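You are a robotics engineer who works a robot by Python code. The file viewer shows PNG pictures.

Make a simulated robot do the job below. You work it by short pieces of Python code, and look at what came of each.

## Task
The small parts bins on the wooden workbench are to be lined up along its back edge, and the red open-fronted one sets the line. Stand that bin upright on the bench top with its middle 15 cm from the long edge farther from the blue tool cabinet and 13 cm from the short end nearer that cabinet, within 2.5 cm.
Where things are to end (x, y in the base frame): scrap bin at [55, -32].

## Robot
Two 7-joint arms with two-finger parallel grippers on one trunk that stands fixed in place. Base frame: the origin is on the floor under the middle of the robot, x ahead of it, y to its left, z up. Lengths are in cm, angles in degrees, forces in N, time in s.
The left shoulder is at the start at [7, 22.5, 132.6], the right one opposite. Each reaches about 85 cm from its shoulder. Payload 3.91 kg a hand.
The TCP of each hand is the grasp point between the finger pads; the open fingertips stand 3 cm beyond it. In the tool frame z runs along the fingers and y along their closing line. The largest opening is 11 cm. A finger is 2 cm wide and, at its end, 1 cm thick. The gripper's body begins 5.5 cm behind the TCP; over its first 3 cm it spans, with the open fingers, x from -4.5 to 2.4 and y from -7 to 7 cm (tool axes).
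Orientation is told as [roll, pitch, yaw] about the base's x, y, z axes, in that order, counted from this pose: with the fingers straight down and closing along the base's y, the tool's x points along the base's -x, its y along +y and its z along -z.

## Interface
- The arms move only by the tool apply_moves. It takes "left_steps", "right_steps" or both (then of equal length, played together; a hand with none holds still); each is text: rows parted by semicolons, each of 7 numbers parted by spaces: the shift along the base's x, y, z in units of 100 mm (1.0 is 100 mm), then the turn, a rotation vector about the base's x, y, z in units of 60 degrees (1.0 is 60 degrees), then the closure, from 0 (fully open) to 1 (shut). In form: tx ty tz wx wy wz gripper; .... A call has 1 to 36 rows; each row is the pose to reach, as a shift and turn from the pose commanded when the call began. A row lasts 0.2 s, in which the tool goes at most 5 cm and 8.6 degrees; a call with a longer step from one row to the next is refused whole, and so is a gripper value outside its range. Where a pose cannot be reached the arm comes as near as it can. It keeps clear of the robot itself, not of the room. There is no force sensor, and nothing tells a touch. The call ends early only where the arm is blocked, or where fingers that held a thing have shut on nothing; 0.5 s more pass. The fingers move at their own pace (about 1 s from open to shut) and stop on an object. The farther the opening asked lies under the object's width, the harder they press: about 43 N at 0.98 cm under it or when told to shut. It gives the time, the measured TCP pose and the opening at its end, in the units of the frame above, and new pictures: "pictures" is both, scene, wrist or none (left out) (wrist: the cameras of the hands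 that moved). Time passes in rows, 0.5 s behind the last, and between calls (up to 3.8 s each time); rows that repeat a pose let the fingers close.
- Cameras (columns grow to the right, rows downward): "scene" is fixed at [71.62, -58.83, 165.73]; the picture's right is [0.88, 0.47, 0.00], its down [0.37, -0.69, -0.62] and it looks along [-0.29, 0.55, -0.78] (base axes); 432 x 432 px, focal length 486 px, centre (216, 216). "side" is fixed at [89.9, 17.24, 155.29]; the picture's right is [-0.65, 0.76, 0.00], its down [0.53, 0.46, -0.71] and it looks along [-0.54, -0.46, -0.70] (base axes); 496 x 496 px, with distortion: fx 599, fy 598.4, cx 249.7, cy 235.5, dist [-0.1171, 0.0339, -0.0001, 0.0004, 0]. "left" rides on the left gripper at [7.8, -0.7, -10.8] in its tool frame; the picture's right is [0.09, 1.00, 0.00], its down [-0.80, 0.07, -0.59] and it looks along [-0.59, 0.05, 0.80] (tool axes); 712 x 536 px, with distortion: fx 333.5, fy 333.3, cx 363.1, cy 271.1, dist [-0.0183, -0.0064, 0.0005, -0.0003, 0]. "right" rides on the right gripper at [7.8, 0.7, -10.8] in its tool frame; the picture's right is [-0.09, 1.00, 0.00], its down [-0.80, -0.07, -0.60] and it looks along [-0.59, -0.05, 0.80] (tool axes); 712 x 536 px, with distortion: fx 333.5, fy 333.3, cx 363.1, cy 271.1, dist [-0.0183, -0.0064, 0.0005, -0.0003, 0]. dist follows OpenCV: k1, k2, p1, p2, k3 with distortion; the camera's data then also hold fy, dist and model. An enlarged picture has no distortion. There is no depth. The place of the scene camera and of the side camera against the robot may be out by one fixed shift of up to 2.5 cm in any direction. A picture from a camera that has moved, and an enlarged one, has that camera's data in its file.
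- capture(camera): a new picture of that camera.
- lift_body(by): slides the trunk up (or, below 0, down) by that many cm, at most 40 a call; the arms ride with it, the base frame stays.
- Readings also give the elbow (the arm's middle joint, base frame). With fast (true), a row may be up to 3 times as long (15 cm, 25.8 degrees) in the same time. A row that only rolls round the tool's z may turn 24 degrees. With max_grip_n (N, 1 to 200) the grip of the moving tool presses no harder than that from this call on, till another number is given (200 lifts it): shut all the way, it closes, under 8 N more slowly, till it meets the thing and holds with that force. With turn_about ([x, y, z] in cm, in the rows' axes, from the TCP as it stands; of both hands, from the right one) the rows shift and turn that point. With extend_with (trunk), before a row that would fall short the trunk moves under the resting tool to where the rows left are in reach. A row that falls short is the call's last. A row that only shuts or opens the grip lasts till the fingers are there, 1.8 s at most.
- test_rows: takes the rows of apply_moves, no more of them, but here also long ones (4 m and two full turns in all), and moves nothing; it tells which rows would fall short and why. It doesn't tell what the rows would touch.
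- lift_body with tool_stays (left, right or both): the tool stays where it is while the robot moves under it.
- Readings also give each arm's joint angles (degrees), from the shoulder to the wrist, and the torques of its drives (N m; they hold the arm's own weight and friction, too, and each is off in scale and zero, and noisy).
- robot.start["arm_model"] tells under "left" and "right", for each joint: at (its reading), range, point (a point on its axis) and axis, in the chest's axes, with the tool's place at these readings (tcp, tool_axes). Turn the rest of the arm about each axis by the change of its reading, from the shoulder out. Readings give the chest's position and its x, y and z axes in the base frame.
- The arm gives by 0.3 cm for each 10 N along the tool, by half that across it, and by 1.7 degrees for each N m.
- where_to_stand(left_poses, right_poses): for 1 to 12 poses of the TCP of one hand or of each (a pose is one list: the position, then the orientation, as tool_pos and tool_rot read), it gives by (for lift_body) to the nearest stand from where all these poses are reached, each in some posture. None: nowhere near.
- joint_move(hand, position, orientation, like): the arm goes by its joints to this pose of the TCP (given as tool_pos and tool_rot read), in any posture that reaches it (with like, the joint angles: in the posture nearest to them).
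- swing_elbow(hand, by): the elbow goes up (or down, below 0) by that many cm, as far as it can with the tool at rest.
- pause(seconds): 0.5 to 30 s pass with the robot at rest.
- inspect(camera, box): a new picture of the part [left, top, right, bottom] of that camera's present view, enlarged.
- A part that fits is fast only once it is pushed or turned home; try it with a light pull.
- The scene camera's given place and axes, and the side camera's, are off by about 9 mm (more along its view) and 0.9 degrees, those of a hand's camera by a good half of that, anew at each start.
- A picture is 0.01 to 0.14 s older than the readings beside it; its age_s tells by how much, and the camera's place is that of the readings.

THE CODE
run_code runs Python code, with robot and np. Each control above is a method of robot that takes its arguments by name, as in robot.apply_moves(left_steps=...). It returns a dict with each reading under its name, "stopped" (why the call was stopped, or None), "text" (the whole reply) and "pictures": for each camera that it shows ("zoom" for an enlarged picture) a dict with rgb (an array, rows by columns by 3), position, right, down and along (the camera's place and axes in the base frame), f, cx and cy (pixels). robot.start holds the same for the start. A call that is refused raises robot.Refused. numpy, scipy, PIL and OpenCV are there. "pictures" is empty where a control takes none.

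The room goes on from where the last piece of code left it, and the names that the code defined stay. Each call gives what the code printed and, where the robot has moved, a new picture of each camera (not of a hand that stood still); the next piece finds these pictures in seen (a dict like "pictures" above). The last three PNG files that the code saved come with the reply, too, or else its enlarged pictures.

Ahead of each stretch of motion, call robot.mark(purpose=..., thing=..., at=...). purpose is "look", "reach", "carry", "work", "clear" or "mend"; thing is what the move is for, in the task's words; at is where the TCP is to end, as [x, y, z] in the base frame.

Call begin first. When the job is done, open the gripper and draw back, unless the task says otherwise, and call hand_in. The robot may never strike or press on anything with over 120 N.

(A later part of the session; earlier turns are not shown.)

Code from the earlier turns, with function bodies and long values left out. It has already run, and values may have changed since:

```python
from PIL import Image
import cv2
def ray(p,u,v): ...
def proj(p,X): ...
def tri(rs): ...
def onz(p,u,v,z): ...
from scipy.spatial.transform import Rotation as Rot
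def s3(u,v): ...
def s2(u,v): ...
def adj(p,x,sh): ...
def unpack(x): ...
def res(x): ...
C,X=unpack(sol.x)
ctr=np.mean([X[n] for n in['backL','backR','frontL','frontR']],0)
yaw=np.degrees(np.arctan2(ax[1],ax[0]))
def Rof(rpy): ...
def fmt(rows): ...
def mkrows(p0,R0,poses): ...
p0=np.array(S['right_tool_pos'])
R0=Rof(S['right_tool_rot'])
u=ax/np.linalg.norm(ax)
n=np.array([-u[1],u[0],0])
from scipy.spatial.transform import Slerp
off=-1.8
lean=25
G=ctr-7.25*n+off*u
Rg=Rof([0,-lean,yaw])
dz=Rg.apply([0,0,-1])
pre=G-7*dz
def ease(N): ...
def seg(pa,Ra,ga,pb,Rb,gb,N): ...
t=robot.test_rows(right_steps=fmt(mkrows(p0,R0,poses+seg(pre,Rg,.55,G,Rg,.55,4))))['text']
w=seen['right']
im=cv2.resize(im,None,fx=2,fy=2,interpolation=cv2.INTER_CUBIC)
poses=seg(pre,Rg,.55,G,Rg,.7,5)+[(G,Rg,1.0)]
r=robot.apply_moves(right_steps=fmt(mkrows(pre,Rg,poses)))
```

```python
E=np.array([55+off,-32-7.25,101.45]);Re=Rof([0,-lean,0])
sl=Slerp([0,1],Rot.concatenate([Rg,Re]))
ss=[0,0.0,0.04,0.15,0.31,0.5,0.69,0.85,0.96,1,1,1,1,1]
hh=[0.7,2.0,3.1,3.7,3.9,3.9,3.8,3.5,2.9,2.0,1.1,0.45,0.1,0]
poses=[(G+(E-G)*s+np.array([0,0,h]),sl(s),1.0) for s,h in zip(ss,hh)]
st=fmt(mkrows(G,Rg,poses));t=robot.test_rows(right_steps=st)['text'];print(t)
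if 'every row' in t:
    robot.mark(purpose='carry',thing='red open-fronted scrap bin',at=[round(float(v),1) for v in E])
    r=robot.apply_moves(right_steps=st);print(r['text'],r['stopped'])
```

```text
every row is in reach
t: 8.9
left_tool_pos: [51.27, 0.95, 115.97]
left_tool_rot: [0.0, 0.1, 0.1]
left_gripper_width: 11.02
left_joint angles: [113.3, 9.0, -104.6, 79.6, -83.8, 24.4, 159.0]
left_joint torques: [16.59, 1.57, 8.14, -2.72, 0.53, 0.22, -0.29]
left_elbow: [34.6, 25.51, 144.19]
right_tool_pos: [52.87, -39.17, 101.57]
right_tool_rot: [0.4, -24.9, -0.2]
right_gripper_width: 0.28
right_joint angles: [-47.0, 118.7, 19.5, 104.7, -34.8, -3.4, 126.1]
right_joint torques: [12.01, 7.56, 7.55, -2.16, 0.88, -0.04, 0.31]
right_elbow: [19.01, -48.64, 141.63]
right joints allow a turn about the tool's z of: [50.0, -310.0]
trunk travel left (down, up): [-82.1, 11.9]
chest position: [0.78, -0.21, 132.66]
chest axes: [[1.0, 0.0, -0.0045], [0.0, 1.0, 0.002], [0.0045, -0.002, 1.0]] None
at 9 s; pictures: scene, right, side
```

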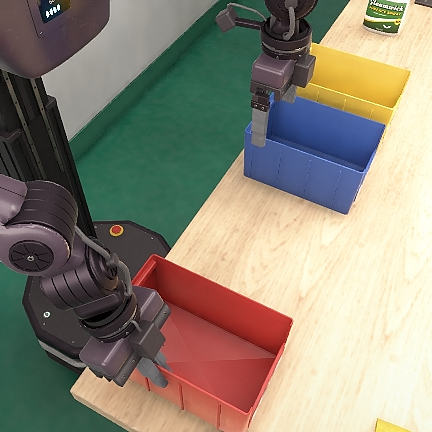

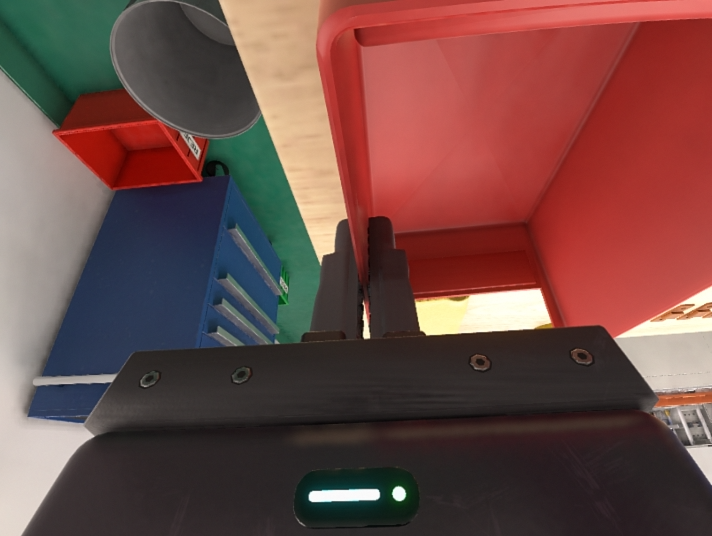

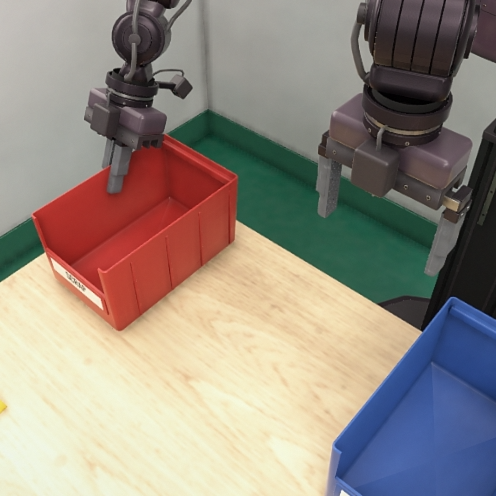

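```python
q={k:onz(C['side'],*uv,102.5) for k,uv in dict(backL=(237,176),backR=(165,135),frontL=(104,273),frontR=(33,214)).items()}
print(q,np.mean(list(q.values()),0))
print([onz(C['scene'],*uv,102.5) for uv in[(153,255),(293,319),(248,416)]])
print('bottom',onz(C['side'],120,330,90),onz(C['side'],235,238,90))
```

```text
{'backL': array([ 43.16, -24.67, 102.5 ]), 'backR': array([ 42.88, -39.2 , 102.5 ]), 'frontL': array([ 66.5 , -24.65, 102.5 ]), 'frontR': array([ 66.04, -39.66, 102.5 ])} [ 54.64 -32.04 102.5 ]
[array([ 43.26, -24.71, 102.5 ]), array([ 66.46, -24.56, 102.5 ]), array([ 66.59, -39.38, 102.5 ])]
bottom [ 65.88 -25.49  90.  ] [ 43.08 -25.38  90.  ]
at 9 s; pictures: none, as the robot has not moved
```

```python
U=E-13*Re.apply([0,0,-1])
poses=[(E,Re,.6)]+seg(E,Re,.6,U,Re,0,7)
st=fmt(mkrows(E,Re,poses));t=robot.test_rows(right_steps=st)['text'];print(t)
if 'every row' in t:
    robot.mark(purpose='clear',thing='red open-fronted scrap bin',at=[round(float(v),1) for v in U])
    r=robot.apply_moves(right_steps=st);print(r['text'],r['stopped'])
```

```text
every row is in reach
t: 11.6
left_tool_pos: [51.26, 0.94, 115.97]
left_tool_rot: [0.0, 0.1, 0.1]
left_gripper_width: 11.02
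left_joint angles: [113.4, 8.9, -104.6, 79.3, -83.8, 24.5, 158.8]
left_joint torques: [16.82, 1.91, 8.27, -2.4, 0.57, 0.13, -0.25]
left_elbow: [34.42, 25.0, 143.84]
right_tool_pos: [47.51, -38.98, 113.38]
right_tool_rot: [0.3, -25.2, 0.1]
right_gripper_width: 10.94
right_joint angles: [-8.5, 105.8, 9.0, 118.1, -61.2, 0.2, 123.8]
right_joint torques: [8.32, 11.13, 8.0, -1.38, 0.92, -0.03, 0.31]
right_elbow: [10.05, -51.5, 140.73]
right joints allow a turn about the tool's z of: [50.0, -310.0]
trunk travel left (down, up): [-82.1, 11.9]
chest position: [0.47, -0.33, 132.55]
chest axes: [[1.0, 0.0, -0.0038], [0.0, 1.0, 0.002], [0.0038, -0.002, 1.0]] None
at 12 s; pictures: scene, right, side
```

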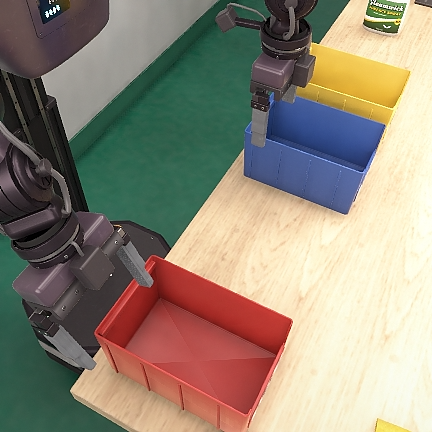

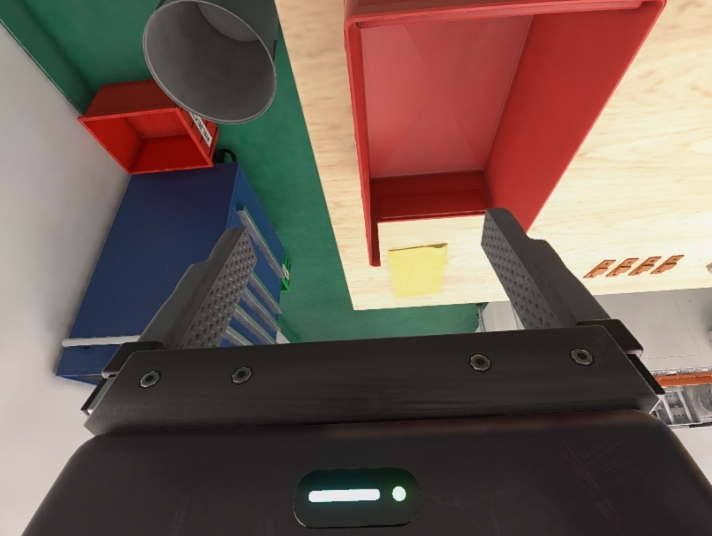

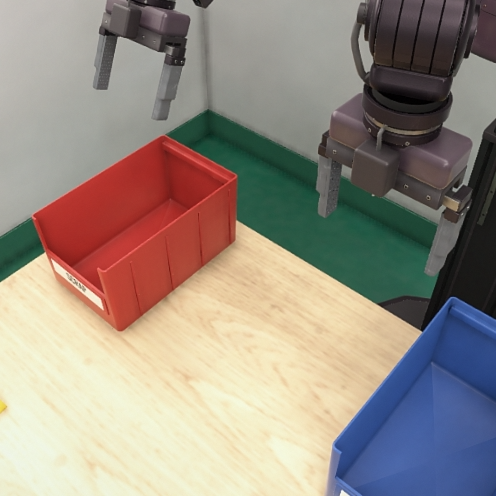

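```python
o=dict(backL=((153,255),(237,176)),backR=((95,333),(164,136)),frontL=((293,320),(104,273)),frontR=((248,417),(33,215)))
Q=[tri([ray(C['scene'],*a),ray(C['side'],*b)])[0] for a,b in o.values()];m=np.mean(Q,0)
print(Q,m,'from edges',m[:2]-X['corner'][:2])
```

```text
[array([ 43.2 , -24.68, 102.48]), array([ 43.08, -39.31, 102.32]), array([ 66.5 , -24.68, 102.47]), array([ 66.42, -39.44, 102.57])] [ 54.8  -32.03 102.46] from edges [14.95 13.04]
at 12 s; pictures: none, as the robot has not moved
```

Request:
hand_in()

```text
Handed in.
```

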